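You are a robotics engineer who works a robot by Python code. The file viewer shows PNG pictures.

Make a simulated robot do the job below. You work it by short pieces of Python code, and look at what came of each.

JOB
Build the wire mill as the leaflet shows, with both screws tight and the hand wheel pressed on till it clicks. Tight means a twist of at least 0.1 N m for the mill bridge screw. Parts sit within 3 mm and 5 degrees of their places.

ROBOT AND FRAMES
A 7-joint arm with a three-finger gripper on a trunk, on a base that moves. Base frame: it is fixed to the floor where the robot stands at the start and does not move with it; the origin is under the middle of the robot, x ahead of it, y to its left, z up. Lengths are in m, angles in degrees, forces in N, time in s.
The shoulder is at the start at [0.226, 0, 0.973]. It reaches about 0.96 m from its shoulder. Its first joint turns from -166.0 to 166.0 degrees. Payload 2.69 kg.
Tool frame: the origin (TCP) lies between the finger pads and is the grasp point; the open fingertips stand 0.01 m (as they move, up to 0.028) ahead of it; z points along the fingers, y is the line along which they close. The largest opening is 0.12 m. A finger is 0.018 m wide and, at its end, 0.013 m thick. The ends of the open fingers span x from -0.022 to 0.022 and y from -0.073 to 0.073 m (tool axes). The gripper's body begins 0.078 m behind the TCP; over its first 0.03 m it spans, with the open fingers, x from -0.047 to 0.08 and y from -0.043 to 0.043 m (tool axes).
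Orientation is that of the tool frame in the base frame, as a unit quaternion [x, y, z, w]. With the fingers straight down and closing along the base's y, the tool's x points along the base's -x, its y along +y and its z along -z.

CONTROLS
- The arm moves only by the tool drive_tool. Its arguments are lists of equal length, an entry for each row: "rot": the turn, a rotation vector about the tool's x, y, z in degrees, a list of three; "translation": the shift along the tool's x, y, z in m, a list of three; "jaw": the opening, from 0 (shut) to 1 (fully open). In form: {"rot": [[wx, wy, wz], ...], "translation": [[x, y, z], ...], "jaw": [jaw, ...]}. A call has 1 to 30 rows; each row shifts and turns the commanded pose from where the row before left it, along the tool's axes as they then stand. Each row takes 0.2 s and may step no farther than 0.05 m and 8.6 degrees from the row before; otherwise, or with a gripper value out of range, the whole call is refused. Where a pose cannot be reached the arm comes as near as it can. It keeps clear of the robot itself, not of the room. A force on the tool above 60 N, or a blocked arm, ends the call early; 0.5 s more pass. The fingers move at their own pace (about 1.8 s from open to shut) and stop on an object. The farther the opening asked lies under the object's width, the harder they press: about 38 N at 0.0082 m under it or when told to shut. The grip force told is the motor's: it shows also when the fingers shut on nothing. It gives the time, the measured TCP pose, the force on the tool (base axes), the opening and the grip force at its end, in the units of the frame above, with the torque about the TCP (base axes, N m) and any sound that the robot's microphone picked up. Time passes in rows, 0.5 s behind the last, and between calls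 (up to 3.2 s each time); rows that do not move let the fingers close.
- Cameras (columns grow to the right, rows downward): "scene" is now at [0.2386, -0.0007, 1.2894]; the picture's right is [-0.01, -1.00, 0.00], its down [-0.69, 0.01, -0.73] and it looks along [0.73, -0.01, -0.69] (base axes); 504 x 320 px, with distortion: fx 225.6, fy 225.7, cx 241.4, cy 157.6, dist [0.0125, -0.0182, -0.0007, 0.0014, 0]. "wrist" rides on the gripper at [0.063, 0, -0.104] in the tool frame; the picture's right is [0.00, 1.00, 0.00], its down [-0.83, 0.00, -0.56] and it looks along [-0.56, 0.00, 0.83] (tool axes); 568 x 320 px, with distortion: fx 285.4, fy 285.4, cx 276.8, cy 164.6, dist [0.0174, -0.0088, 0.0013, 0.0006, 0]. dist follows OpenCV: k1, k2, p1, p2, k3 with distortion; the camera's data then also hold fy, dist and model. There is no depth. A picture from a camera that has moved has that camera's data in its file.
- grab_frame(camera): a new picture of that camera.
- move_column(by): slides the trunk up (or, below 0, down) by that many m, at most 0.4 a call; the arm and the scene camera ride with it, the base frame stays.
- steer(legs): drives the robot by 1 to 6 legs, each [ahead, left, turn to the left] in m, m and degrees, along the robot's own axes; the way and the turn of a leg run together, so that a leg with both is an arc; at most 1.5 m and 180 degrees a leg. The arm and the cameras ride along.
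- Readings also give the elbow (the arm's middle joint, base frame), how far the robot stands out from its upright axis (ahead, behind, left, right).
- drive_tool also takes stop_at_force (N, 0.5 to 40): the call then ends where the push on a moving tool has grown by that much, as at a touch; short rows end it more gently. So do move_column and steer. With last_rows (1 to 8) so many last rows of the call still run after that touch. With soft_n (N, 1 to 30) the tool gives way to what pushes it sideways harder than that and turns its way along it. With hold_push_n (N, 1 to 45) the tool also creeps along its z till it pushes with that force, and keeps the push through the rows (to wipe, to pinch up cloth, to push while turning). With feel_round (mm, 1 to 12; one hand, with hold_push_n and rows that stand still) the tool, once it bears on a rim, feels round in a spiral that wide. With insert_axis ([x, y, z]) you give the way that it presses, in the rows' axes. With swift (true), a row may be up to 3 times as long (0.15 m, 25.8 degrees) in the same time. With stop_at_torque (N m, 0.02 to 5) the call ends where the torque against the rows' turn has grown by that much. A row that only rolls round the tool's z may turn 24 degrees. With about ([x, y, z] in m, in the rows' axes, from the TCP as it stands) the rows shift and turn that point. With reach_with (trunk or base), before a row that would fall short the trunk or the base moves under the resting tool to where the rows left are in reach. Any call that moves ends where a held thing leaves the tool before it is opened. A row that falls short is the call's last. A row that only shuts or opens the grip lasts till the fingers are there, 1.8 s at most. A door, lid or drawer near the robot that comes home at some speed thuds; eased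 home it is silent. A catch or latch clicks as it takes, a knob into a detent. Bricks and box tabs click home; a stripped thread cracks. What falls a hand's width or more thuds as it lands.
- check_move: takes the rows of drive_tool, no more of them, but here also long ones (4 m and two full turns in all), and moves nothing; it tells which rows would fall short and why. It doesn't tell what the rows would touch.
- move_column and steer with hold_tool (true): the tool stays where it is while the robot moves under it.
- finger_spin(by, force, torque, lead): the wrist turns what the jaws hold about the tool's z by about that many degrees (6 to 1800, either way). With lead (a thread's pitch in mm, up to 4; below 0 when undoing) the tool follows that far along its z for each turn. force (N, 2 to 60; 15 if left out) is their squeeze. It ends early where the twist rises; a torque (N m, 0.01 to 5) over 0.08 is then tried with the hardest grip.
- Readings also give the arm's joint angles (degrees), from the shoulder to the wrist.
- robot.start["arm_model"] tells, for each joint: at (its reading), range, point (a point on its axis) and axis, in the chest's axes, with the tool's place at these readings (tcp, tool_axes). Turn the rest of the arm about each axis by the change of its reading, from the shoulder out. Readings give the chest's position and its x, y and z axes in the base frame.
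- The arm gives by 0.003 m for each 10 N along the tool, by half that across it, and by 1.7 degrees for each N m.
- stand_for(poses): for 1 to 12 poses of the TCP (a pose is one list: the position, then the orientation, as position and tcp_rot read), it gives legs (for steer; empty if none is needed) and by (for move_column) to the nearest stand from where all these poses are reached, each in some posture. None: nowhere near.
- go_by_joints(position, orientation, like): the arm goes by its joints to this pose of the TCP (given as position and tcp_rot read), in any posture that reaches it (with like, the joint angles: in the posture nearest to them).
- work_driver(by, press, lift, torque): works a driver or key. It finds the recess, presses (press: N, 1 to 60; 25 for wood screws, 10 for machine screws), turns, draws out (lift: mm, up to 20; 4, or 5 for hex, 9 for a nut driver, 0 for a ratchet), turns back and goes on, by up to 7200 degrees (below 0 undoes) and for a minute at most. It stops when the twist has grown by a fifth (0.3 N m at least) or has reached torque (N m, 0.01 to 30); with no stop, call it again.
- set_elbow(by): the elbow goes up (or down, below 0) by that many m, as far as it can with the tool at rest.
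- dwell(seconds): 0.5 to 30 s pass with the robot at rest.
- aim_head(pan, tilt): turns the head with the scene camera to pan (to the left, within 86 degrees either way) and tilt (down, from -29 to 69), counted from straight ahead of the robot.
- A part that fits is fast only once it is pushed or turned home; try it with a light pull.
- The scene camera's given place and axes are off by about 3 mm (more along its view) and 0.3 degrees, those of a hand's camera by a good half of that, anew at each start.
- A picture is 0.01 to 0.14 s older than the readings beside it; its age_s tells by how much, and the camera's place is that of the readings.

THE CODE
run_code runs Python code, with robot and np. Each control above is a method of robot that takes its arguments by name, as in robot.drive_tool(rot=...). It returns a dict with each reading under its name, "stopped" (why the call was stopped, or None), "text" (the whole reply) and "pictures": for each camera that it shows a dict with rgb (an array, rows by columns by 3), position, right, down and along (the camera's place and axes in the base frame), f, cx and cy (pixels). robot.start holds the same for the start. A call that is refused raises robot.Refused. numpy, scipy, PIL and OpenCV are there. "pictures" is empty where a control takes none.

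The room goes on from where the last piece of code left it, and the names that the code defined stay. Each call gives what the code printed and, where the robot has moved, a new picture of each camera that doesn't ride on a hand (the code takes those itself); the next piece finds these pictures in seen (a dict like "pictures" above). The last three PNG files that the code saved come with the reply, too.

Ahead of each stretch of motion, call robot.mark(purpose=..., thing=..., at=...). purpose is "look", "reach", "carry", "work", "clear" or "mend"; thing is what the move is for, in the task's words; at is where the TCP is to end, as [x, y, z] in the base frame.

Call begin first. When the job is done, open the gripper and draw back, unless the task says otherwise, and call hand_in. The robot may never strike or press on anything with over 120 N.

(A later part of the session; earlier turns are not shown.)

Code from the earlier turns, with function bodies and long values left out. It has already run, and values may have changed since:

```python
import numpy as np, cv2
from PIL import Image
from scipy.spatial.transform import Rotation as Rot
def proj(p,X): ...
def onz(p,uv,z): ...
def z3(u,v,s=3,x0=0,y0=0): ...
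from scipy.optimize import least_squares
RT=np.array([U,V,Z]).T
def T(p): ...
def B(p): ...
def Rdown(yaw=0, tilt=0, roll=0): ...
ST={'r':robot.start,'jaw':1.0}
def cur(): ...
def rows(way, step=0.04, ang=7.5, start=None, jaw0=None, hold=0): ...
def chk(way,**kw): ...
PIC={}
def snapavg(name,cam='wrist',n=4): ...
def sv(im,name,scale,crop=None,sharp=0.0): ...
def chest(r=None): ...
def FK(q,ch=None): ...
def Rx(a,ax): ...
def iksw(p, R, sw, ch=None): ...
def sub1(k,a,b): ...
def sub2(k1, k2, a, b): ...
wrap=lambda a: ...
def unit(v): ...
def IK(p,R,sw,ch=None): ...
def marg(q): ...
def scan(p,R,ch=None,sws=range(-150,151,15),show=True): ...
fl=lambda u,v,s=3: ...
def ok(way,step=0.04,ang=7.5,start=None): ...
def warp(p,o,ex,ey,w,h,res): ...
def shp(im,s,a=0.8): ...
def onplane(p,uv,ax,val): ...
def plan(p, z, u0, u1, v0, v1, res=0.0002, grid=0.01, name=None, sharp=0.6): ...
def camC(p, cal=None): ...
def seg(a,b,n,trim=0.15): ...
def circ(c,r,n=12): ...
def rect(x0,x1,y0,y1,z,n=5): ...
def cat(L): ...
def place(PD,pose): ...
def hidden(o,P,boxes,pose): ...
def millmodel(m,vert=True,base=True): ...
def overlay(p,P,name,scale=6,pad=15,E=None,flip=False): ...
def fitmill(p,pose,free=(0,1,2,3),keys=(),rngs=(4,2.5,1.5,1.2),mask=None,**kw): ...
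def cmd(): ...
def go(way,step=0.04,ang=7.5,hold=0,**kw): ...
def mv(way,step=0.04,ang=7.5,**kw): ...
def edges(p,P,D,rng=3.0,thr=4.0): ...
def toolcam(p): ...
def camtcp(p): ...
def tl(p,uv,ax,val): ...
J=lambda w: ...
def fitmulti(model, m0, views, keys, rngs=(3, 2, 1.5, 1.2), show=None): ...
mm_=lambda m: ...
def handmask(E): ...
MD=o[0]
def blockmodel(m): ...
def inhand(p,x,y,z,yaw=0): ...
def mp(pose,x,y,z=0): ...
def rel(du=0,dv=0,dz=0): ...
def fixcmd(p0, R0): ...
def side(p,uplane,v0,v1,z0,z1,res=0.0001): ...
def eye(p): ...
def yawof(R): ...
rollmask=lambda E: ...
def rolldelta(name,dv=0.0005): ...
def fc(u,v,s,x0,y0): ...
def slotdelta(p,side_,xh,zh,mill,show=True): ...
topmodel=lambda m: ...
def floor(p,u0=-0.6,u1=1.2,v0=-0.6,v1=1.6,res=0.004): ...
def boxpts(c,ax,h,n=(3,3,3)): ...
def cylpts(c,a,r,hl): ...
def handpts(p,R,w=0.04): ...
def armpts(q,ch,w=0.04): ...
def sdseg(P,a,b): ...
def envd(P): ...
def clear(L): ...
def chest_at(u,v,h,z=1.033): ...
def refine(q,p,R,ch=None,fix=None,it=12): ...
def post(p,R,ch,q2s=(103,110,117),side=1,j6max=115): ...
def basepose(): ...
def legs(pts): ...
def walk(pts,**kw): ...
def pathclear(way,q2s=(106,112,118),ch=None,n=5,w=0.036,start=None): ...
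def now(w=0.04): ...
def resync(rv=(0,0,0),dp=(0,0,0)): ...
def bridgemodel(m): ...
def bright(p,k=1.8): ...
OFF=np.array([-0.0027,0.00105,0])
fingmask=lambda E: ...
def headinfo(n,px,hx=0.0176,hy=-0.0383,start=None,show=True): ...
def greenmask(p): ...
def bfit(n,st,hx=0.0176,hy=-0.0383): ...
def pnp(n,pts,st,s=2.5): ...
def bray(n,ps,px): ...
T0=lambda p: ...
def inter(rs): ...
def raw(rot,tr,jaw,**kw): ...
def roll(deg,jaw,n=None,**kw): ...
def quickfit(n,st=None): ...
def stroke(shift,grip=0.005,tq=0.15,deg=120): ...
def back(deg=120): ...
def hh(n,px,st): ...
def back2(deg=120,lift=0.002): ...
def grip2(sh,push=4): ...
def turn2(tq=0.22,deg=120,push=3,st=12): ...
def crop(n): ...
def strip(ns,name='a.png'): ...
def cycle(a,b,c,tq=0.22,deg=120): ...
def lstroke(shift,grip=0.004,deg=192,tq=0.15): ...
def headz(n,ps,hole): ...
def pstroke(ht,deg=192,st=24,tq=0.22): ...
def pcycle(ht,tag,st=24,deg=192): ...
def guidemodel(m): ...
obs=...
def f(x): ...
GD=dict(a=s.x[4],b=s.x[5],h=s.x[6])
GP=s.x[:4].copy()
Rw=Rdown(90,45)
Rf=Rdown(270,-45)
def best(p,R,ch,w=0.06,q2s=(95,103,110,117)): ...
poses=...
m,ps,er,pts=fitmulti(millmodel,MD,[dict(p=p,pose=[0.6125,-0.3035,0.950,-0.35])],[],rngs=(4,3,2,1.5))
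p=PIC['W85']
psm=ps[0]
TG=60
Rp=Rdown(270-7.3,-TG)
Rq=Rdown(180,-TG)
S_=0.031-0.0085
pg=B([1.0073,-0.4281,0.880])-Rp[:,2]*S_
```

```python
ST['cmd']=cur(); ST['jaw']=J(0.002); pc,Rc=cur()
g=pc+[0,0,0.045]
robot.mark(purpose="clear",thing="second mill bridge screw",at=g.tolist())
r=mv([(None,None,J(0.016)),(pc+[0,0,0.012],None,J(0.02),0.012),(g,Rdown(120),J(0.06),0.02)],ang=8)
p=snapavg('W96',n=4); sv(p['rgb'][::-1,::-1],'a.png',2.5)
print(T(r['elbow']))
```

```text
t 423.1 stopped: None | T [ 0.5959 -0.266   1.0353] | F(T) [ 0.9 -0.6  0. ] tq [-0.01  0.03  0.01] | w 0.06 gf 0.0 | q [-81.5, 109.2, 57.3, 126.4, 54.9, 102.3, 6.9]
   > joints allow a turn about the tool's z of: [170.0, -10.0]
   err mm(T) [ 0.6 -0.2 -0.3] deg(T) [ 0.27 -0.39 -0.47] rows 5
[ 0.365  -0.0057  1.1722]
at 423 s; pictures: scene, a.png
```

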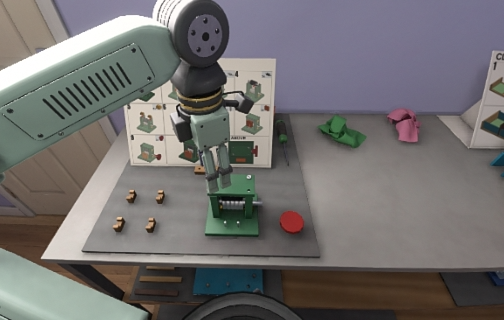

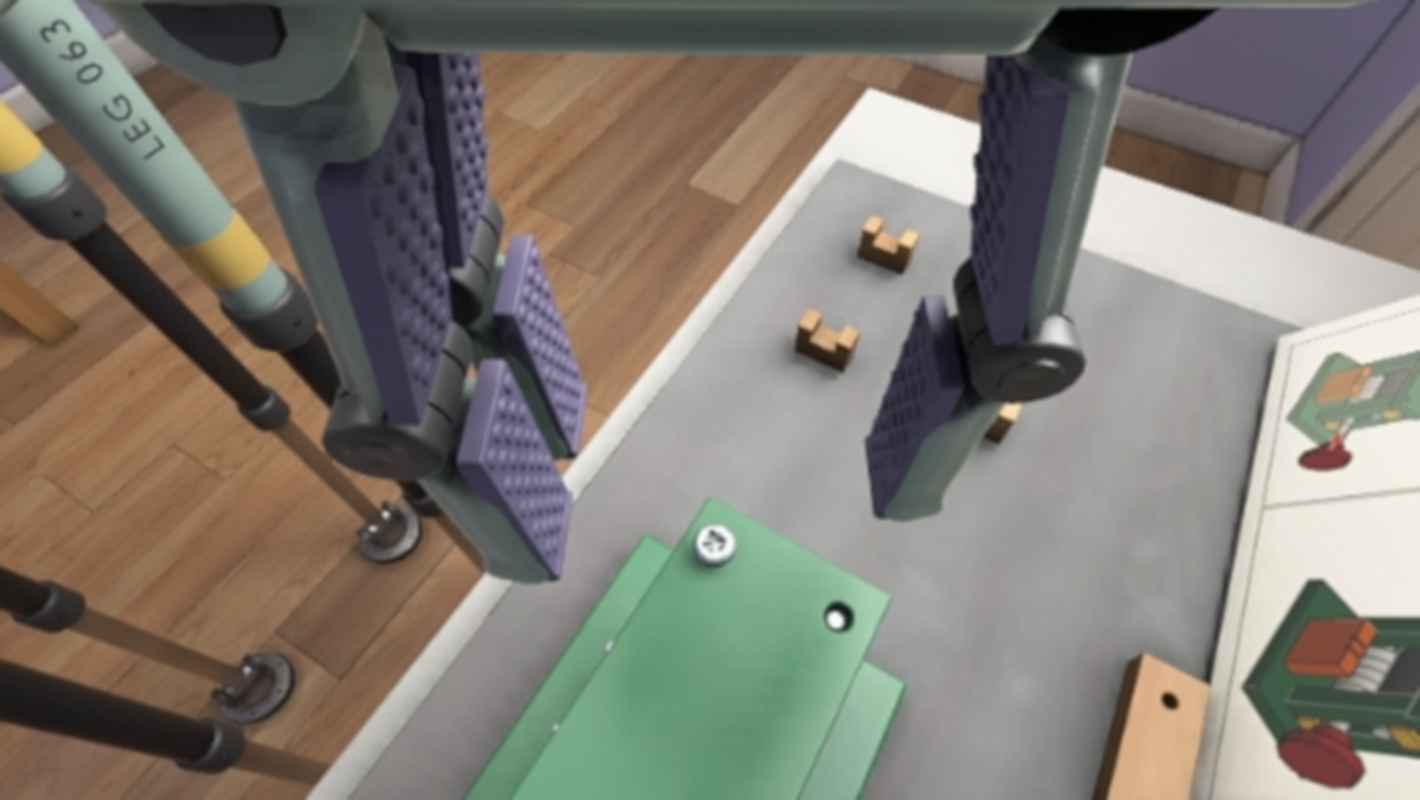

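```python
print(basepose())
TG=65
Rp=Rdown(270-7.3,-TG); Rq=Rdown(180,-TG); S_=0.031-0.008
pg=B([1.0073,-0.4281,0.880])-Rp[:,2]*S_
robot.mark(purpose="reach",thing="guide",at=pg.tolist())
r=walk([(0.078,-0.765,0)])
s=snapavg('S97','scene',n=6); sv(s,'a.png',3)
p=snapavg('W97',n=4); sv(p['rgb'][::-1,::-1],'b.png',2.5)
```

```text
[ 0.0663 -0.334   0.8   ]
[[ 0.009 -0.431 -0.8  ]]
t 427.2 stopped: None | T [ 0.6084 -0.7147  1.0343] | F(T) [0.2 0.2 0.2] tq [ 0.02  0.01 -0.01] | w 0.06 gf 0.1 | q [-81.5, 109.1, 57.3, 126.4, 54.9, 102.4, 7.1]
base [ 0.0764 -0.7738 -0.2   ] cmd err [ 0.377  -1.0308 -0.7071] [ 0.1929 -0.3262 -0.5598] elbow [ 0.3811 -0.4466  1.1722]
at 427 s; pictures: scene, a.png, b.png
```

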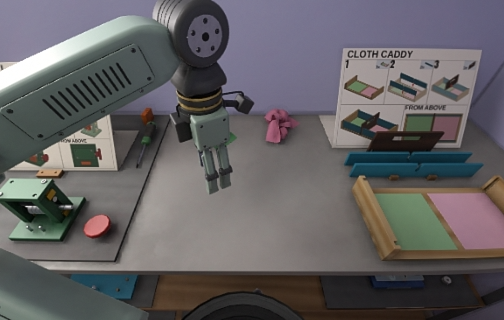

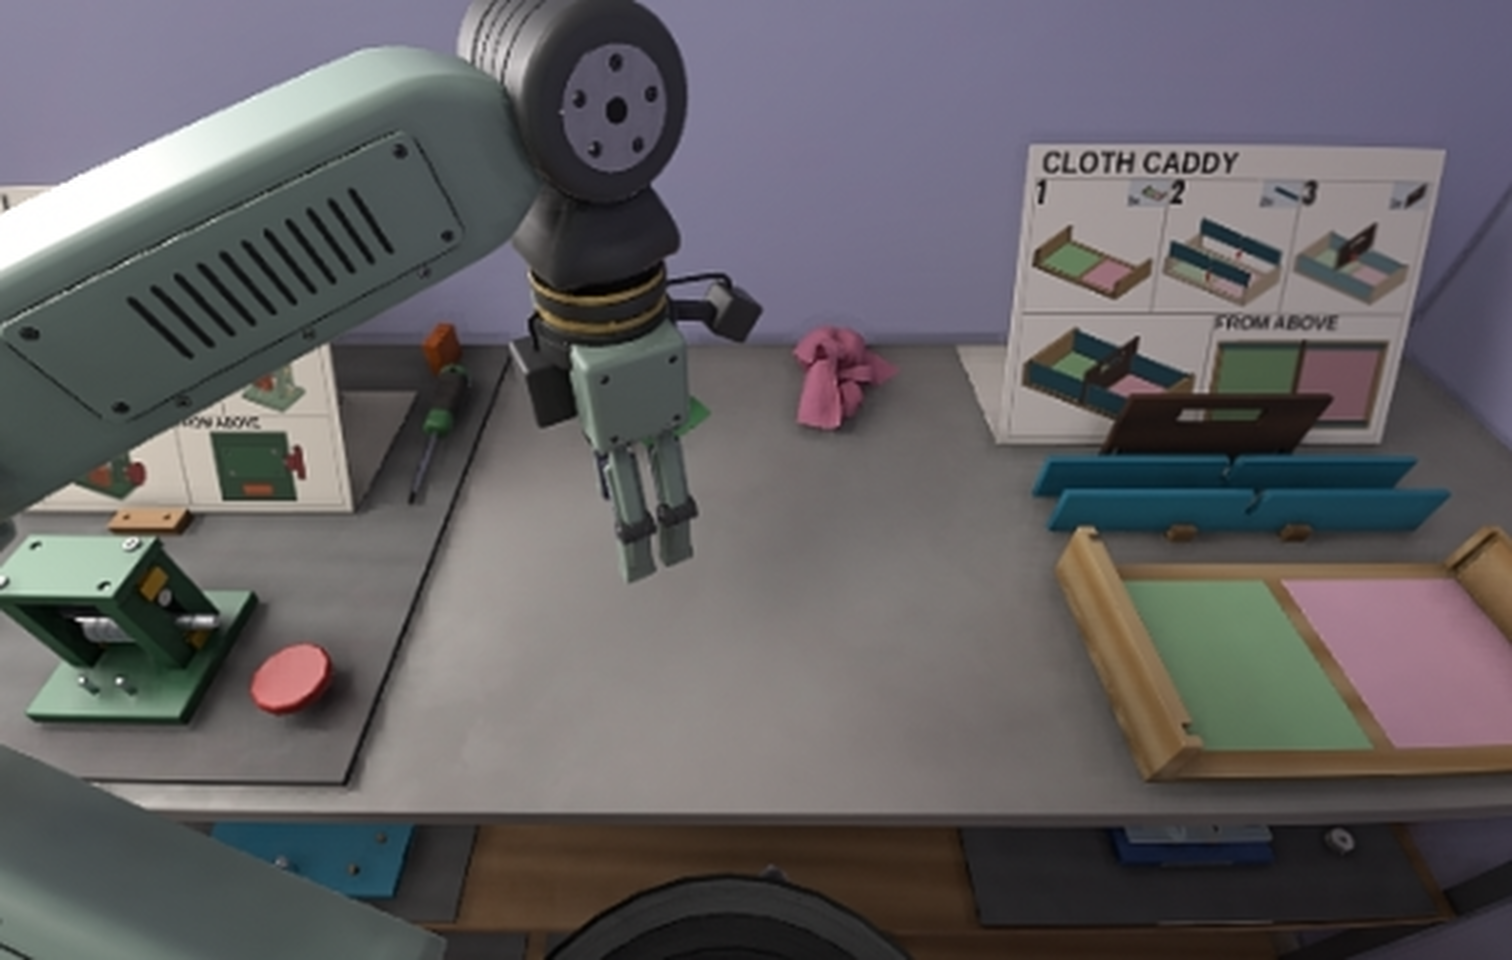

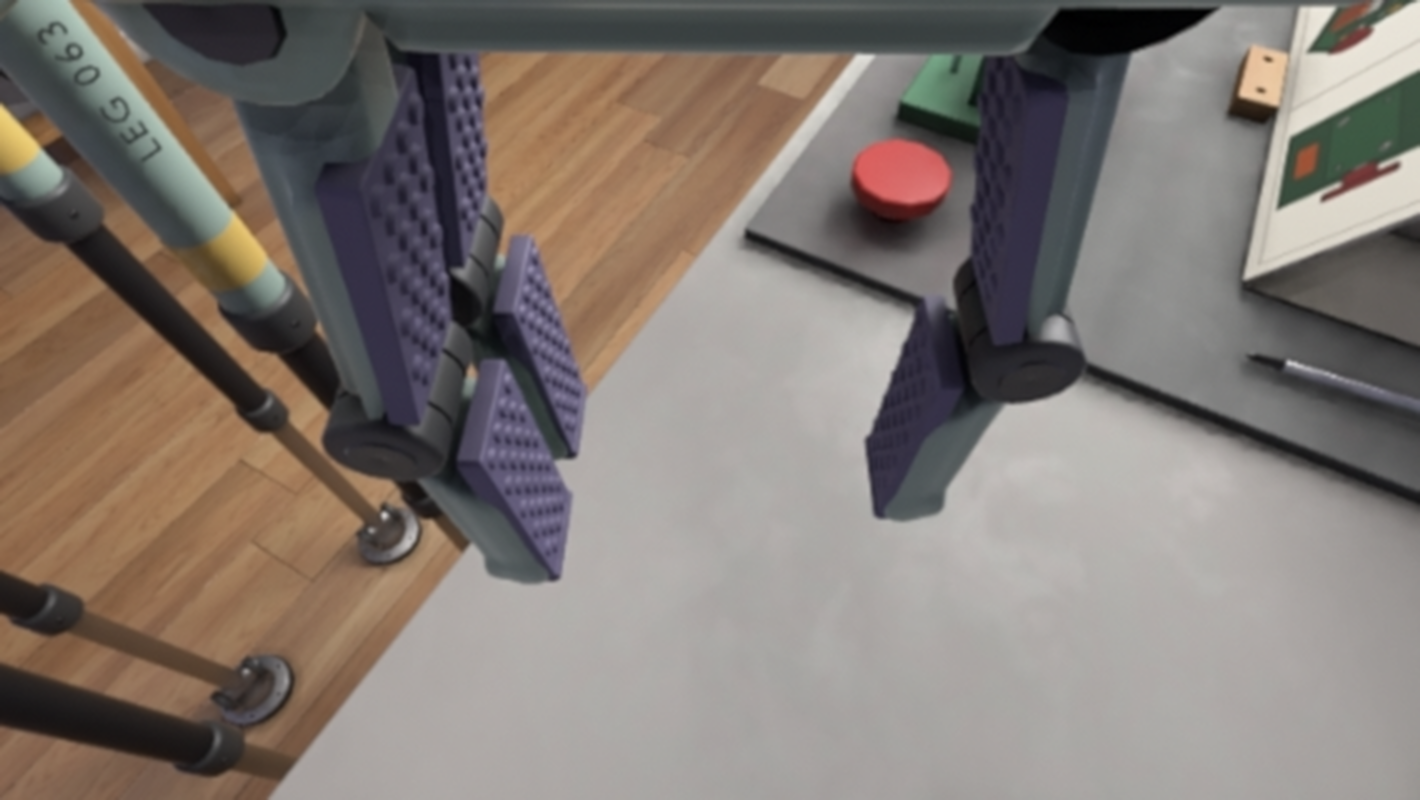

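```python
s=PIC['S97']
im=overlay(s,np.vstack([place(guidemodel(GD)[0],GP)[0]]),'a.png',scale=16,pad=14)
overlay(s,place(millmodel(MD)[0],np.array([0.6095,-0.3033,0.950,-0.35]))[0],'b.png',scale=8)
s0=PIC['S53']
for nm,px in [('left',(957,378)),('top',(1010,347)),('right',(1098,407)),('front',(1062,438)),('frontleft',(990,408))]:
    print(nm,[np.round(T(onz(s0,z3(*px,3),z)),3)[:2].tolist() for z in (0.84,0.87,0.89)])
pre=pg-Rp[:,2]*0.035+[0,0,0.030]
def slerp(Ra,Rb,t): return Ra@Rot.from_rotvec(Rot.from_matrix(Ra.T@Rb).as_rotvec()*t).as_matrix()
way=[(B([0.74,-0.66,1.02]),Rdown(175,-15),None),(B([0.88,-0.58,0.985]),Rdown(230,-42),None),(B([0.985,-0.515,0.945]),Rdown(260,-62),None),(pre,Rp,None)]
print(T(pre),T(pg))
pathclear(way+[(pg,None,None)],q2s=(95,100,106),w=0.062)
print(ok(way+[(pg,None,None,0.005)],0.03,8,cmd()))
for k,v in handpts(pg,Rp,0.062).items(): 
    t=v@RT; print(k,np.round(t.min(0),3),np.round(t.max(0),3))
```

```text
left [[0.984, -0.606], [0.944, -0.59], [0.917, -0.579]]
top [[1.051, -0.69], [1.007, -0.668], [0.978, -0.654]]
right [[0.93, -0.758], [0.893, -0.733], [0.868, -0.716]]
front [[0.875, -0.698], [0.841, -0.676], [0.818, -0.662]]
frontleft [[0.926, -0.632], [0.889, -0.614], [0.865, -0.602]]
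[ 1.0006 -0.4802  0.9345] [ 1.0047 -0.4488  0.8897]
0 [ 0.74 -0.66  1.02] hand (0.217, 'fing', 'leaf') {95: (0.304, 'wrist', 'leaf'), 100: (0.304, 'wrist', 'leaf'), 106: (0.304, 'wrist', 'leaf')} [-76 100  63 115  78  98 -38]
1 [ 0.88  -0.58   0.985] hand (0.122, 'fing', 'leaf') {95: (0.243, 'fore', 'leaf'), 100: (0.249, 'fore', 'leaf'), 106: (0.253, 'wrist', 'wall')} [-62 100  79 105 120  98 -88]
2 [ 0.985 -0.515  0.945] hand (0.047, 'knuck', 'wall') {95: (0.09, 'wrist', 'wall'), 100: (0.088, 'wrist', 'wall'), 106: (0.086, 'wrist', 'wall')} [ -36  100  103   64  135  101 -104]
3 [ 1.0006 -0.4802  0.9345] hand (0.031, 'knuck', 'wall') {95: (0.066, 'wrist', 'wall'), 100: (0.064, 'wrist', 'wall'), 106: (0.062, 'wrist', 'wall')} [ -32  100  111   54  133   95 -104]
4 [ 1.0047 -0.4488  0.8897] hand (0.027, 'knuck', 'wall') {95: (0.06, 'wrist', 'wall'), 100: (0.058, 'wrist', 'wall'), 106: (0.057, 'wrist', 'wall')} [ -30  100  124   49  124   86 -107]
Traceback (most recent call last):
  File "code147", line 12, in <module>
    print(ok(way+[(pg,None,None,0.005)],0.03,8,cmd()))
          ~~^^^^^^^^^^^^^^^^^^^^^^^^^^^^^^^^^^^^^^^^^
  File "code15", line 2, in ok
    a,_=rows(way,step,ang,start=start); t=robot.check_move(**a)['text']
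                                          ~~~~~~~~~~~~~~~~^^^^^
Refused: rot must be a list of 1 to 30 entries
at 427 s; pictures: a.png, b.png
```

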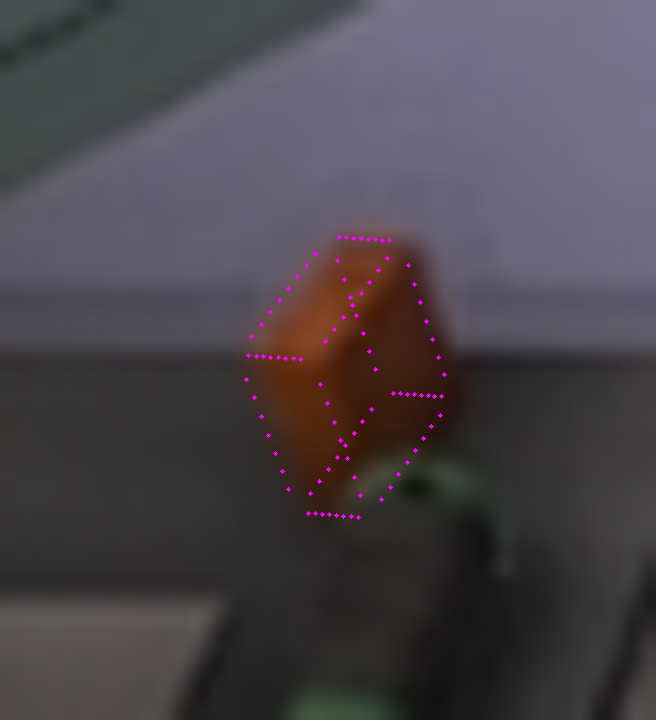

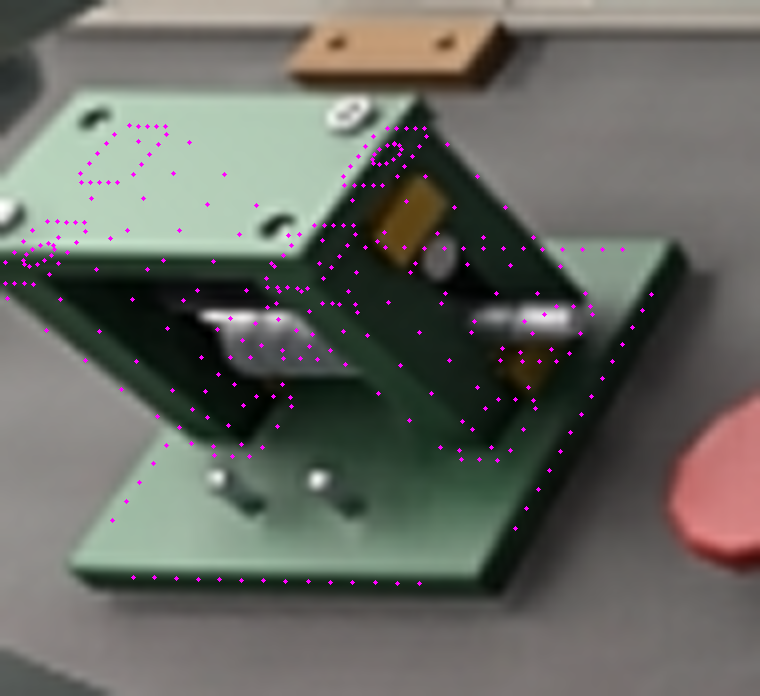

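```python
way=[(B([0.74,-0.66,1.02]),Rdown(175,-15),None),(B([0.88,-0.58,0.985]),Rdown(230,-42),None),(B([0.985,-0.515,0.947]),Rdown(260,-62),J(0.063)),(pre,Rp,None,0.02)]
a,_=rows(way,0.03,8.3,start=cmd()); print(len(a['jaw']))
way2=way+[(pg,None,None,0.03)]
print(ok(way2,0.03,8.3,cmd()))
robot.mark(purpose="reach",thing="guide",at=pg.tolist())
r=mv(way,0.03,8.3); now(0.063)
p=snapavg('W98',n=6); sv((255*(p['rgb'][::-1,::-1]/255.)**0.8).astype(np.uint8),'a.png',2.5)
```

```text
23
True
t 432.2 stopped: None | T [ 1.0041 -0.4847  0.9361] | F(T) [ 0.   0.5 -0.1] tq [-0.01  0.03 -0.02] | w 0.0632 gf 0.0 | q [-31.2, 100.4, 111.7, 52.9, 131.9, 94.5, -103.9]
   > joints allow a turn about the tool's z of: [280.0, -80.0]
   err mm(T) [ 3.4 -4.5  1.6] deg(T) [ 0.02 -0.2  -0.47] rows 23
clear {'body': (0.043, 'wall'), 'fing': (0.03, 'wall'), 'knuck': (0.027, 'wall'), 'neck': (0.058, 'wall')} elbow [ 0.6242 -0.6185  1.0885]
at 432 s; pictures: scene, a.png
```

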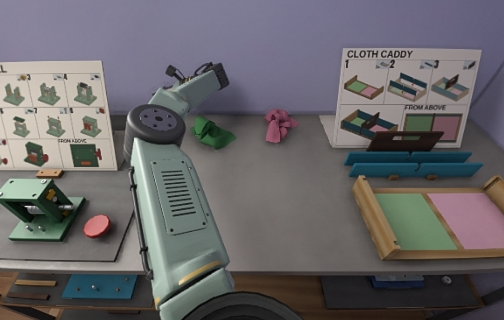

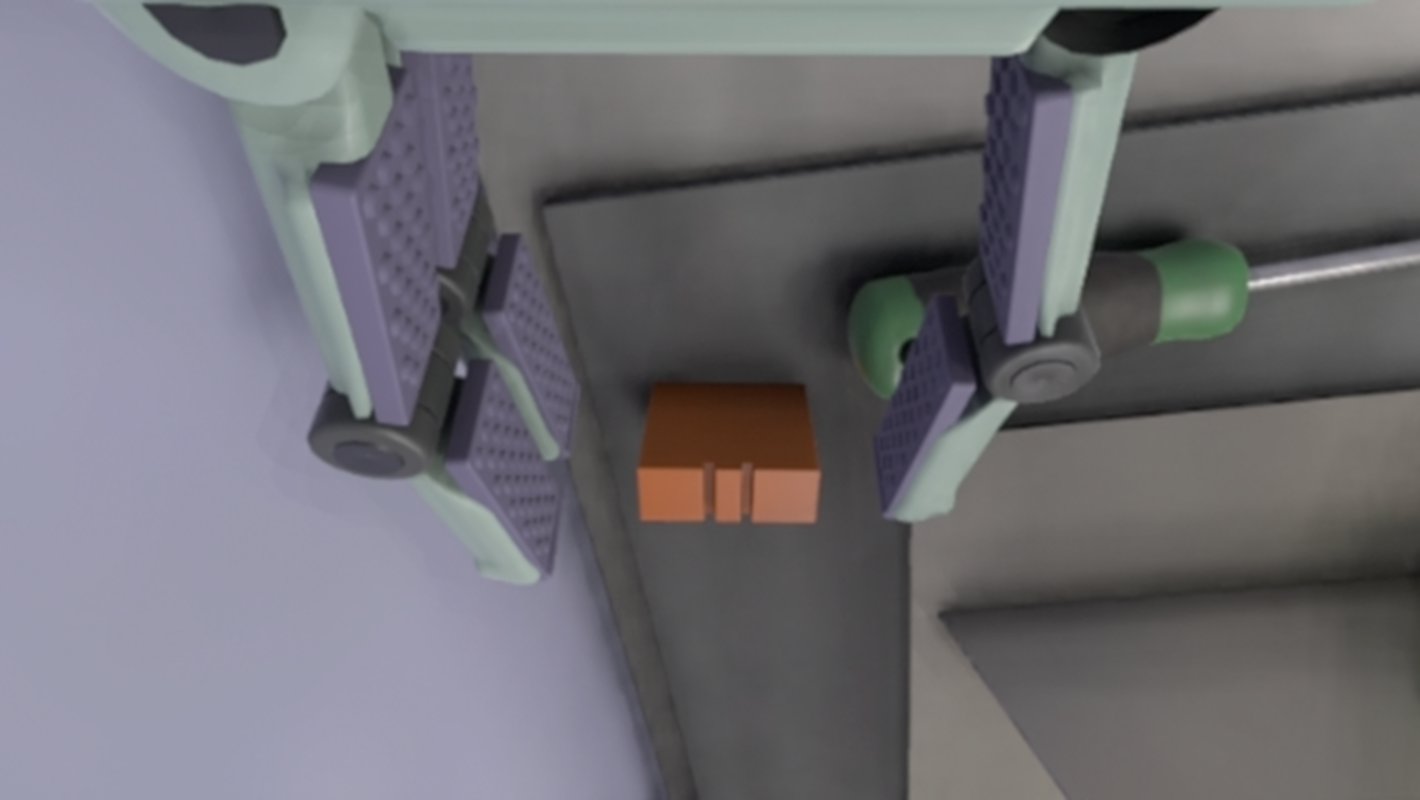

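```python
p=PIC['W98']
def gpnp(n,L,st,dims=None,s=2.5):
    d=dims or GD
    def f(x):
        out=[]
        for (u,v),(sx,sy,sz) in L:
            P=np.array([[sx*d['a'],sy*d['b'],sz*d['h']]]); q=place((P,P),np.array(x[:4]))[0]
            out+=list(proj(PIC[n],q)[0]-np.array(fl(u,v,s)))
        return np.array(out)
    s_=least_squares(f,st,x_scale=[1e-3]*3+[1]); print(np.round(s_.x,4),np.round(s_.fun,1)); return s_.x
x=gpnp('W98',[((639,466),(1,-1,0)),((820,469),(-1,-1,0)),((817,522),(-1,1,0)),((641,520),(1,1,0)),((654,383),(1,-1,-1)),((805,385),(-1,-1,-1))],GP)
# fix the bottom on the mat to settle the scale
for zb in (0.846,0.848):
    def gm(m): 
        PD,bx=guidemodel(m); return (PD[0]+[0,0,m['h']],PD[1]),[(np.array(lo)+[0,0,m['h']],np.array(hi)+[0,0,m['h']]) for lo,hi in bx]
    m,ps,er,pts=fitmulti(gm,GD,[dict(p=p,pose=[x[0],x[1],zb,x[3]],free=(0,1,3)),dict(p=PIC['W5'],pose=[GP[0],GP[1],zb,GP[3]],free=(0,1,3))],['a','b','h'],rngs=(4,3,2,1.5))
    print({k:round(float(v),4) for k,v in m.items()},np.round(ps,4),er)
overlay(p,place(gm(m)[0],ps[0])[0],'a.png',scale=8,flip=True,E=proj(p,pts[0]));
```

```text
[ 1.0095 -0.43    0.8903 -8.2   ] [ 0.5 -0.8 -0.4 -0.6  0.4  0.8 -0.1  0.9  0.2 -0.1 -0.6 -0.1]
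{'a': 0.025, 'b': 0.0092, 'h': 0.0386} [[ 1.0104 -0.4249  0.846  -8.2619]
 [ 1.0121 -0.4183  0.846  -8.6803]] 0.24
{'a': 0.0248, 'b': 0.0091, 'h': 0.0381} [[ 1.0103 -0.4261  0.848  -8.2722]
 [ 1.0113 -0.4196  0.848  -8.622 ]] 0.23
at 432 s; pictures: a.png
```

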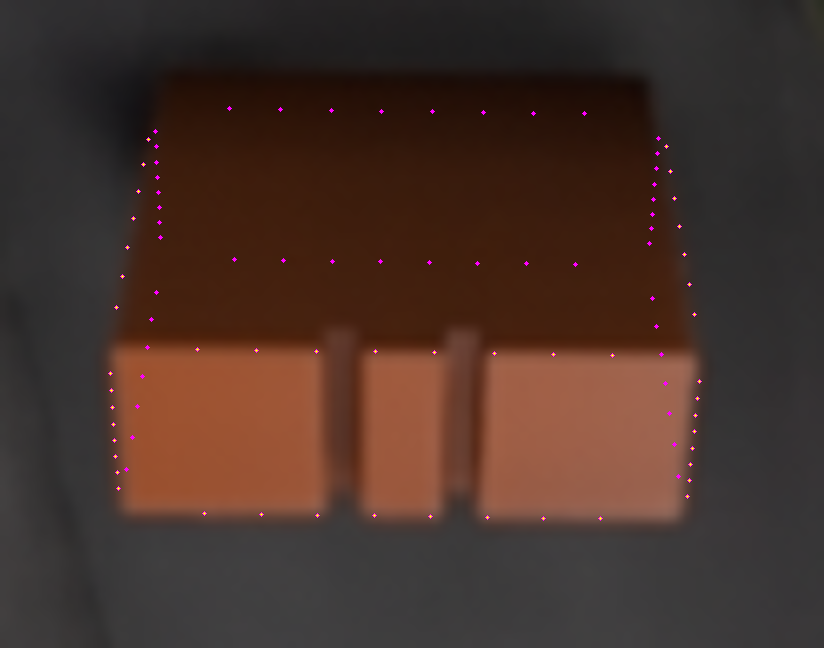

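```python
GP2=x.copy(); tp,tR=camtcp(p)
FC=np.array([-0.004,0.0012,S_])     # crossing point in the camera's tool frame
Rw_=Rdown(270+GP2[3],-TG)
dR=Rw_@tR.T; print('turn',np.round(T(np.degrees(Rot.from_matrix(dR).as_rotvec())),2))
want=B([GP2[0],GP2[1],GP2[2]-0.0115])-Rw_@FC
d=want-tp; print('shift',T(d)*1000)
Rg=dR@cmd()[1]; gfin=cmd()[0]+d
print('butt',T(onz(p,fl(849,325,2.5),0.8635)), T(onz(p,fl(905,350,2.5),0.879)))
g1=gfin-Rg[:,2]*0.006+[0,0,0.007]
r=mv([(g1,Rg,None)],step=0.012,stop_at_force=4)
p=snapavg('W99',n=6); sv((255*(p['rgb'][::-1,::-1]/255.)**0.8).astype(np.uint8),'a.png',2.5)
```

```text
turn [-0.04  0.27 -0.38]
shift [  3.3347  36.1209 -44.523 ]
butt [ 0.9726 -0.4624  0.8635] [ 0.9608 -0.4615  0.879 ]
t 434.7 stopped: None | T [ 1.0071 -0.4554  0.9009] | F(T) [-0.5 -0.7 -0.1] tq [-0.02  0.03  0.03] | w 0.0632 gf 0.0 | q [-32.4, 97.3, 113.2, 50.5, 133.6, 89.9, -104.3]
   > joints allow a turn about the tool's z of: [280.0, -80.0]
   err mm(T) [ 3.9 -5.9  1.4] deg(T) [ 0.06 -0.51 -0.8 ] rows 4
at 435 s; pictures: scene, a.png
```

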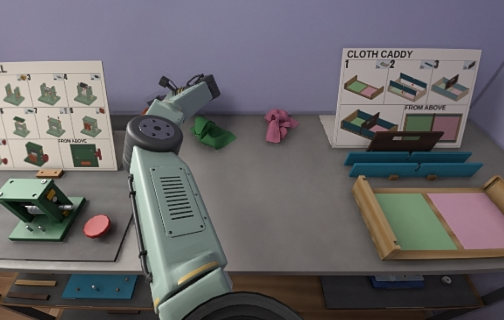

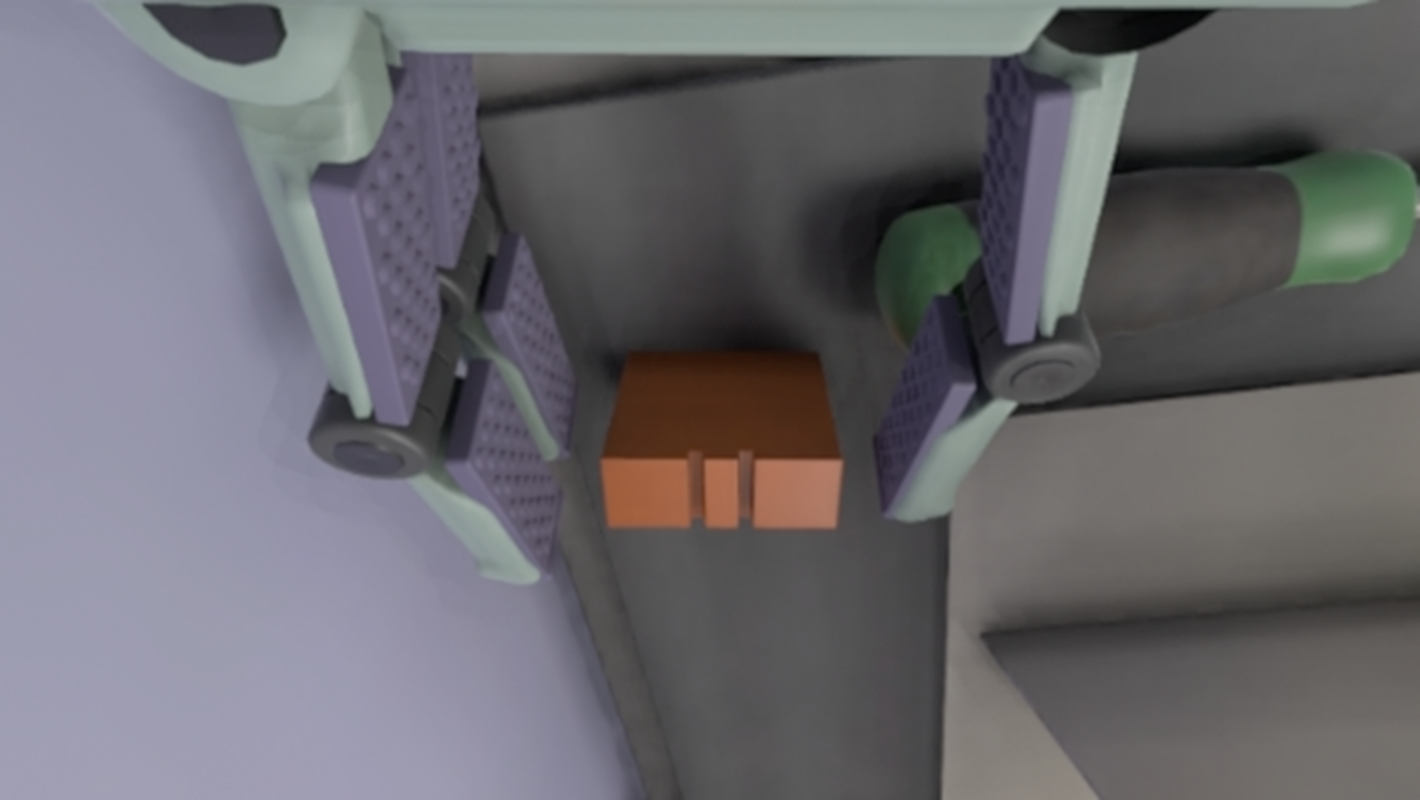

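```python
L99=[((602,459),(1,-1,0)),((842,459),(-1,-1,0)),((837,528),(-1,1,0)),((608,528),(1,1,0)),((631,352),(1,-1,-1)),((820,352),(-1,-1,-1))]
x=gpnp('W99',L99,GP2)
obs['W98']=[((639,466),(1,-1,0)),((820,469),(-1,-1,0)),((817,522),(-1,1,0)),((641,520),(1,1,0)),((654,383),(1,-1,-1)),((805,385),(-1,-1,-1))]
obs['W99']=L99
def f(x):
    out=[]
    for n,L in obs.items():
        for (u,v),(sx,sy,sz) in L:
            P=np.array([[sx*x[4],sy*x[5],sz*x[6]]]); q=place((P,P),np.array(x[:4]))[0]
            out+=list(proj(PIC[n],q)[0]-np.array(fl(u,v,2.5)))
    return np.array(out)
sv_=obs; obs={k:obs[k] for k in('W98','W99')}
s_=least_squares(f,[1.008,-0.428,0.893,-5,0.024,0.0085,0.045],x_scale=[1e-3]*3+[1]+[1e-3]*3); print(np.round(s_.x,4),np.round(s_.fun,1)); obs=sv_
p=PIC['W99']; tp,tR=camtcp(p)
Rw_=Rdown(270+x[3],-TG); dR=Rw_@tR.T; print('turn',np.round(T(np.degrees(Rot.from_matrix(dR).as_rotvec())),2))
want=B([x[0],x[1],x[2]-0.0115])-Rw_@FC; d=want-tp; print('shift',T(d)*1000, 'tool',np.round(tR.T@d*1000,1))
print('butt',T(onz(p,fl(876,285,2.5),0.8635)))
```

```text
[ 1.0101 -0.4304  0.8903 -8.0849] [ 0.5 -0.2 -0.9 -0.3 -0.2  1.  -0.2  1.2  1.2 -0.9 -0.4 -1. ]
[ 1.0094 -0.4335  0.8945 -8.1407  0.0228  0.0087  0.0417] [ 0.6 -0.4  0.6 -0.   1.4  0.3 -0.1  0.4  0.2  0.4  0.3  0.5 -0.1  0.1 -1.1 -0.1 -0.2 -0.3 -0.9 -0.   0.6 -0.2 -0.5 -0.3]
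turn [-0.1   0.22  0.39]
shift [ 0.8169  6.2119 -8.9942] tool [-5.5 -0.1  9.5]
butt [ 0.9738 -0.4593  0.8635]
at 435 s; pictures: none, as the robot has not moved
```

```python
g=rel(0.0008,0.0045,-0.0075); Rg=Rot.from_rotvec(np.radians(B([-0.1,0.2,0.3]))).as_matrix()@cmd()[1]
robot.mark(purpose="reach",thing="guide",at=g.tolist())
r=go([(g,Rg,J(0.056))],step=0.005,stop_at_force=3.5)
if not r['stopped']:
    r=go([(None,None,J(0.036))])
p=snapavg('W100',n=6); sv((255*(p['rgb'][::-1,::-1]/255.)**0.8).astype(np.uint8),'a.png',2.5)
```

```text
t 436.0 stopped: None | T [ 1.0076 -0.4515  0.8945] | F(T) [ 0.1 -0.   0. ] tq [ 0.01 -0.02  0.  ] | w 0.0559 gf 0.0 | q [-32.1, 96.5, 113.6, 49.1, 133.8, 89.1, -103.7]
   > joints allow a turn about the tool's z of: [280.0, -80.0]
   err mm(T) [ 3.6 -6.5  2.5] deg(T) [ 0.17 -0.23 -1.09] rows 2
t 437.0 stopped: None | T [ 1.0089 -0.4511  0.8944] | F(T) [-0.5  0.5 -0.4] tq [0.04 0.02 0.01] | w 0.0478 gf 37.3 | q [-31.6, 96.3, 113.6, 48.0, 133.7, 89.0, -103.4]
   > mean force: [-0.21, -0.01, 0.35]
   > joints allow a turn about the tool's z of: [280.0, -80.0]
   err mm(T) [ 4.9 -6.1  2.4] deg(T) [ 0.19 -0.18 -0.87] rows 1
at 437 s; pictures: scene, a.png
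```

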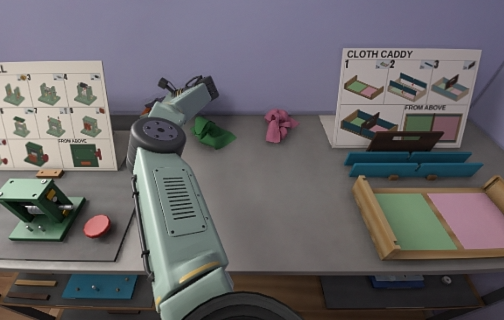

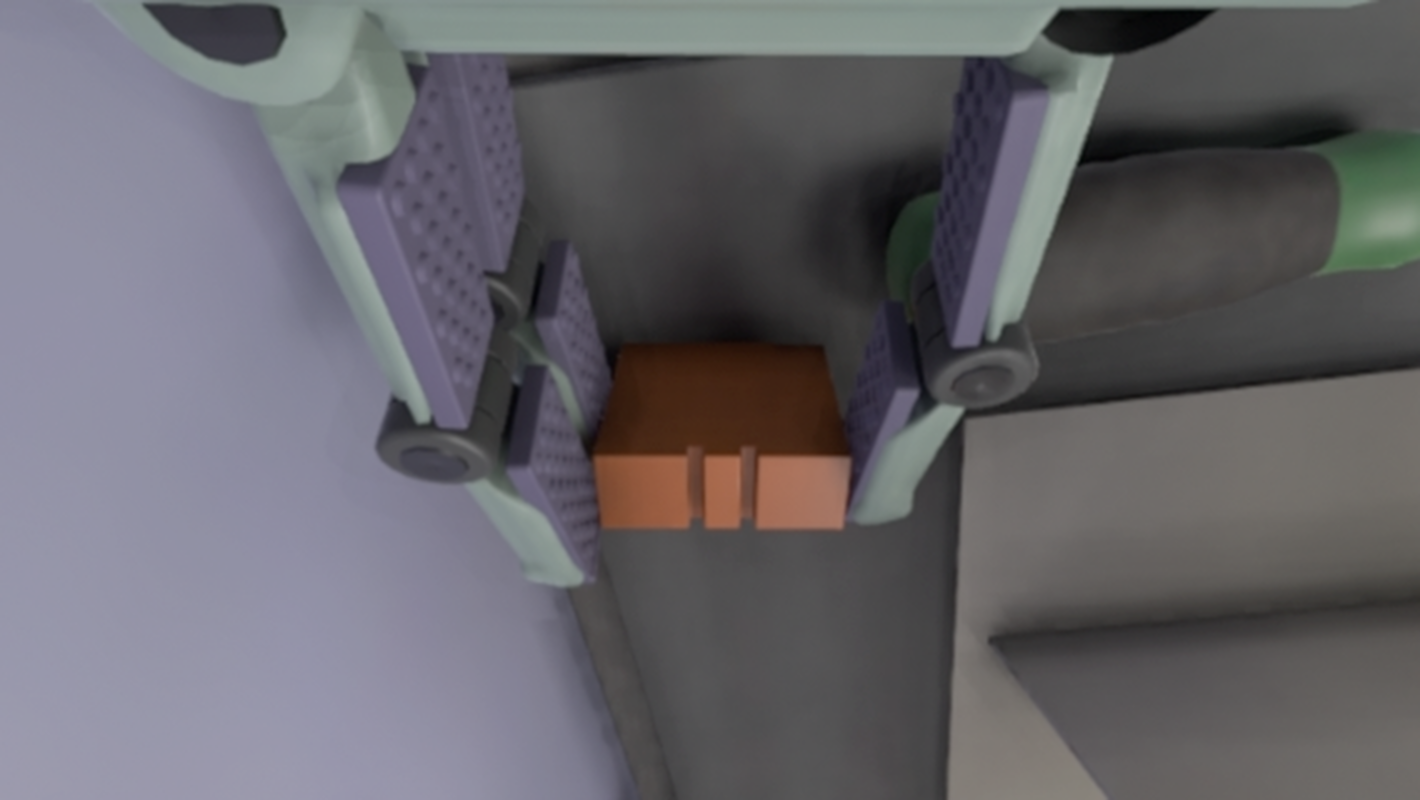

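```python
GD['a']=0.024
L100=[((594,456),(1,-1,0)),((850,456),(-1,-1,0)),((844,529),(-1,1,0)),((602,528),(1,1,0)),((623,345),(1,-1,-1)),((824,346),(-1,-1,-1))]
x=gpnp('W100',L100,GP2); p=PIC['W100']; tp,tR=camtcp(p)
Rg_=RT@Rot.from_euler('z',x[3],degrees=True).as_matrix()
GH_p=tR.T@(B(x[:3])-tp); GH_R=tR.T@Rg_       # guide's top centre and axes in the camera's tool frame
print('top centre in tool',np.round(GH_p*1000,1)); print(np.round(GH_R,3))
for nm,q in [('upper tip',[0.018,0.03,0.031]),('lower tip',[-0.026,0.03,0.031]),('mid tip',[-0.004,0.03,0.031])]:
    print(nm,np.round(GH_R.T@(np.array(q)-GH_p)*1000,1))
preq=B([0.5632,-0.3035,0.860+0.043+0.030])-Rq@(GH_p-OFF)
print(T(preq))
way=[(rel(-0.002,-0.006,0.022),None,None,0.012),(B([0.985,-0.50,0.965]),Rdown(260,-65),None),(B([0.84,-0.53,1.0]),Rdown(238,-65),None),(B([0.63,-0.49,1.0]),Rdown(208,-65),None),(B([0.525,-0.39,0.975]),Rdown(188,-65),None),(B([0.515,-0.32,0.95]),Rq,None),(preq-B([0.004,0,0]),None,None,0.016)]
a,_=rows(way,0.04,8,start=cmd()); print(len(a['jaw']))
pathclear(way,q2s=(96,103,110),w=0.048)
print(ok(way,0.04,8,cmd()))
```

```text
[ 1.0107 -0.4297  0.8894 -8.1792] [ 0.4 -0.2 -0.9 -0.4 -0.   1.1  0.4  0.9  0.5 -1.  -0.3 -0.7]
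top centre in tool [ 3.9  0.9 20.8]
[[ 0.004  0.422  0.907]
 [ 1.    -0.    -0.005]
 [-0.002  0.907 -0.422]]
upper tip [29.2 15.2  8.4]
lower tip [ 29.   -3.3 -31.5]
mid tip [ 29.1   5.9 -11.6]
[ 0.5416 -0.3037  0.9358]
22
0 [ 1.002 -0.451  0.914] hand (0.035, 'knuck', 'wall') {96: (0.06, 'wrist', 'wall'), 103: (0.058, 'wrist', 'wall'), 110: (-9, 'no', 'ik')} [ -30  103  124   51  122   87 -106]
1 [ 0.985 -0.5    0.965] hand (0.04, 'knuck', 'wall') {96: (0.069, 'wrist', 'wall'), 103: (0.066, 'wrist', 'wall'), 110: (0.064, 'wrist', 'wall')} [ -36  103  106   64  134   99 -104]
2 [ 0.84 -0.53  1.  ] hand (0.068, 'fing', 'leaf') {96: (0.135, 'wrist', 'wall'), 103: (0.132, 'wrist', 'wall'), 110: (0.13, 'wrist', 'wall')} [ -69  103   88  118  140  104 -101]
3 [ 0.63 -0.49  1.  ] hand (0.08, 'fing', 'leaf') {96: (-9, 'no', 'ik'), 103: (-9, 'no', 'ik'), 110: (-9, 'no', 'ik')} [-103  103   80  145  140   81  -92]
4 [ 0.525 -0.39   0.975] hand (0.181, 'fing', 'leaf') {96: (-9, 'no', 'ik'), 103: (-9, 'no', 'ik'), 110: (-9, 'no', 'ik')} [-155  103   89  132   40   23   44]
5 [ 0.515 -0.32   0.95 ] hand (0.233, 'fing', 'leaf') {96: (0.461, 'wrist', 'leaf'), 103: (0.461, 'wrist', 'leaf'), 110: (0.462, 'wrist', 'leaf')} [-147  103   97  113   18   36   73]
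6 [ 0.5376 -0.3037  0.9358] hand (0.209, 'fing', 'prop') {96: (0.435, 'wrist', 'leaf'), 103: (0.436, 'wrist', 'prop'), 110: (0.436, 'wrist', 'leaf')} [-142  103   99  110   16   34   76]
CHECK: would fall short: row 13, 14, 15, 16, 17, 18, 19 (row 13: joint 4 at its end (1 is at the shoulder); short by 0.032 m and 4.0 degrees; another posture of the arm reaches the last pose; with reach_with the robot looks for a place from which the rows are in reach)
False
at 437 s; pictures: scene
```

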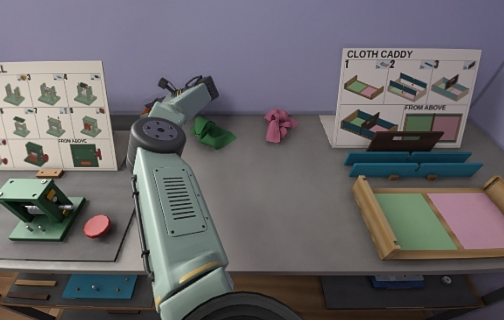

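```python
way=[(rel(-0.002,-0.006,0.022),None,None,0.012),(B([0.985,-0.495,0.97]),Rdown(255,-65),None),(B([0.87,-0.50,1.02]),Rdown(218,-65),None),(B([0.73,-0.41,1.04]),Rdown(192,-65),None),(B([0.56,-0.335,1.035]),Rq,None),(B([0.522,-0.31,1.0]),None,None),(B([0.527,-0.304,0.955]),None,None,0.025),(preq-B([0.003,0,0]),None,None,0.012)]
a,_=rows(way,0.04,8,start=cmd()); print(len(a['jaw']))
pathclear(way,q2s=(96,103,110),w=0.048)
print(ok(way,0.04,8,cmd()))
```

```text
25
0 [ 1.002 -0.451  0.914] hand (0.035, 'knuck', 'wall') {96: (0.06, 'wrist', 'wall'), 103: (0.058, 'wrist', 'wall'), 110: (-9, 'no', 'ik')} [ -30  103  124   51  122   87 -106]
1 [ 0.985 -0.495  0.97 ] hand (0.04, 'knuck', 'wall') {96: (0.072, 'wrist', 'wall'), 103: (0.07, 'wrist', 'wall'), 110: (0.068, 'wrist', 'wall')} [ -41  103  104   70  136   97 -102]
2 [ 0.87 -0.5   1.02] hand (0.042, 'fing', 'leaf') {96: (0.158, 'wrist', 'wall'), 103: (0.156, 'wrist', 'wall'), 110: (0.153, 'wrist', 'wall')} [-80 103  85 118 141  77 -85]
3 [ 0.73 -0.41  1.04] hand (0.024, 'fing', 'leaf') {96: (0.248, 'wrist', 'leaf'), 103: (0.248, 'wrist', 'leaf'), 110: (0.249, 'wrist', 'leaf')} [-120  103   80  124  105   31  -36]
4 [ 0.56  -0.335  1.035] hand (0.115, 'fing', 'leaf') {96: (0.342, 'wrist', 'leaf'), 103: (0.342, 'wrist', 'leaf'), 110: (0.342, 'wrist', 'leaf')} [-143  103   83  114   31   38   51]
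5 [ 0.522 -0.31   1.   ] hand (0.238, 'fing', 'leaf') {96: (0.462, 'wrist', 'leaf'), 103: (0.462, 'wrist', 'leaf'), 110: (0.462, 'wrist', 'leaf')} [-146  103   89  111   23   40   64]
6 [ 0.527 -0.304  0.955] hand (0.226, 'fing', 'leaf') {96: (0.453, 'wrist', 'leaf'), 103: (0.453, 'wrist', 'leaf'), 110: (0.453, 'wrist', 'leaf')} [-144  103   96  110   18   36   72]
7 [ 0.5386 -0.3037  0.9358] hand (0.208, 'fing', 'prop') {96: (0.435, 'wrist', 'prop'), 103: (0.435, 'wrist', 'prop'), 110: (0.435, 'wrist', 'leaf')} [-142  103   99  110   17   34   75]
CHECK: would fall short: row 15 (row 15: the arm would meet the robot's body; short by 0.037 m and 2.0 degrees; another posture of the arm reaches the last pose; with reach_with the robot looks for a place from which the rows are in reach)
False
at 437 s; pictures: scene
```

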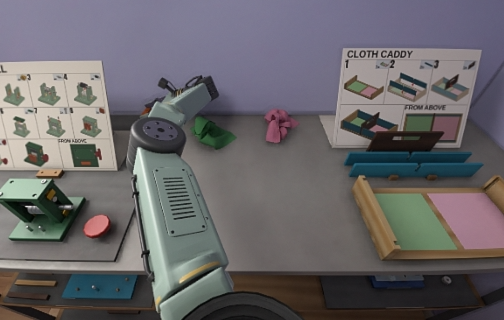

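```python
def tryway(way,step=0.04,ang=8):
    a,_=rows(way,step,ang,start=cmd()); n=len(a['jaw'])
    if n>30: print('rows',n); return
    print(n,robot.check_move(**a)['text'][:200])
head=[(rel(-0.002,-0.006,0.022),None,None,0.012),(B([0.985,-0.495,0.97]),Rdown(255,-65),None),(B([0.87,-0.505,1.02]),Rdown(218,-65),None)]
tail=[(B([0.527,-0.304,0.965]),Rq,None),(preq-B([0.003,0,0]),None,None,0.015)]
tryway(head+[(B([0.73,-0.41,1.04]),Rdown(192,-65),None,0.03),(B([0.545,-0.325,1.035]),Rq,None,0.025)]+tail)
tryway(head+[(B([0.75,-0.40,1.05]),Rdown(192,-60),None),(B([0.66,-0.31,1.05]),Rdown(180,-55),None),(B([0.54,-0.30,1.035]),Rdown(180,-55),None)]+tail)
tryway(head+[(B([0.74,-0.41,1.04]),Rdown(192,-50),None),(B([0.54,-0.32,1.04]),Rdown(180,-45),None)]+tail)
tryway(head+[(B([0.74,-0.41,1.04]),Rdown(185,-65),None),(B([0.54,-0.32,1.04]),Rdown(165,-60),None)]+tail)
tryway(head+[(B([0.76,-0.41,1.04]),Rdown(190,-65),None),(B([0.68,-0.29,1.04]),Rdown(178,-65),None),(B([0.54,-0.28,1.035]),Rdown(178,-65),None)]+tail)
print(robot.stand_for(poses=[list(map(float,np.r_[preq,Rot.from_matrix(Rq).as_quat()]))])['text'])
```

```text
29 would fall short: row 16 (row 16: the arm would meet the robot's body; short by 0.023 m and 1.0 degrees; another posture of the arm reaches the last pose; with reach_with the robot looks for a place f
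27 would fall short: row 19 (row 19: the arm would meet the robot's body; short by 0.03 m and 0.0 degrees; another posture of the arm reaches the last pose; with reach_with the robot looks for a place fr
26 would fall short: row 17 (row 17: the arm would meet the robot's body; short by 0.038 m and 2.0 degrees; another posture of the arm reaches the last pose; with reach_with the robot looks for a place f
25 would fall short: row 15 (row 15: the arm would meet the robot's body; short by 0.02 m and 2.0 degrees; another posture of the arm reaches the last pose; with reach_with the robot looks for a place fr
26 would fall short: row 18 (row 18: the arm would meet the robot's body; short by 0.02 m and 0.0 degrees; another posture of the arm reaches the last pose; with reach_with the robot looks for a place fr
legs: []
by: 0.0
at 437 s; pictures: scene
```

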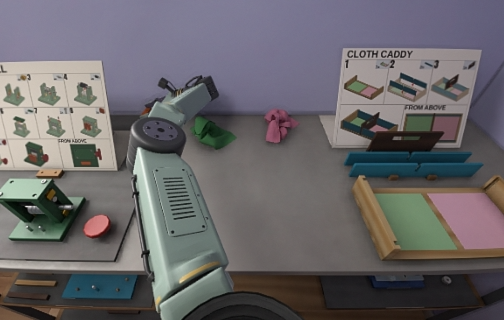

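```python
ims=[]
for n in ['W55','W85','W86','W91','W97','W94']:
    p=PIC[n]; uv=proj(p,B([0.565,-0.43,0.872])[None])[0]; x_,y_=np.round(uv).astype(int); print(n,x_,y_)
    if not(0<x_<568 and 0<y_<320): continue
    im=np.pad(p['rgb'],((60,60),(60,60),(0,0)))[y_:y_+120,x_:x_+120]
    im=cv2.resize(np.ascontiguousarray(im),None,fx=4,fy=4,interpolation=cv2.INTER_LANCZOS4); cv2.putText(im,n,(5,20),0,0.7,(255,255,0),2); ims.append(im)
while len(ims)<6: ims.append(np.zeros_like(ims[0]))
Image.fromarray((255*(np.vstack([np.hstack(ims[:3]),np.hstack(ims[3:6])])/255.)**0.75).astype(np.uint8)).save('a.png')
sv((255*(PIC['W97']['rgb'][::-1,::-1]/255.)**0.6).astype(np.uint8),'b.png',16,crop=(330,45,395,105),sharp=0.5)
sv(PIC['W61']['rgb'][::-1,::-1],'c.png',7,crop=(410,110,560,250),sharp=0.5)
```

```text
W55 144 87
W85 82 109
W86 491 77
W91 489 75
W97 209 255
W94 385 -266
at 437 s; pictures: a.png, b.png, c.png
```

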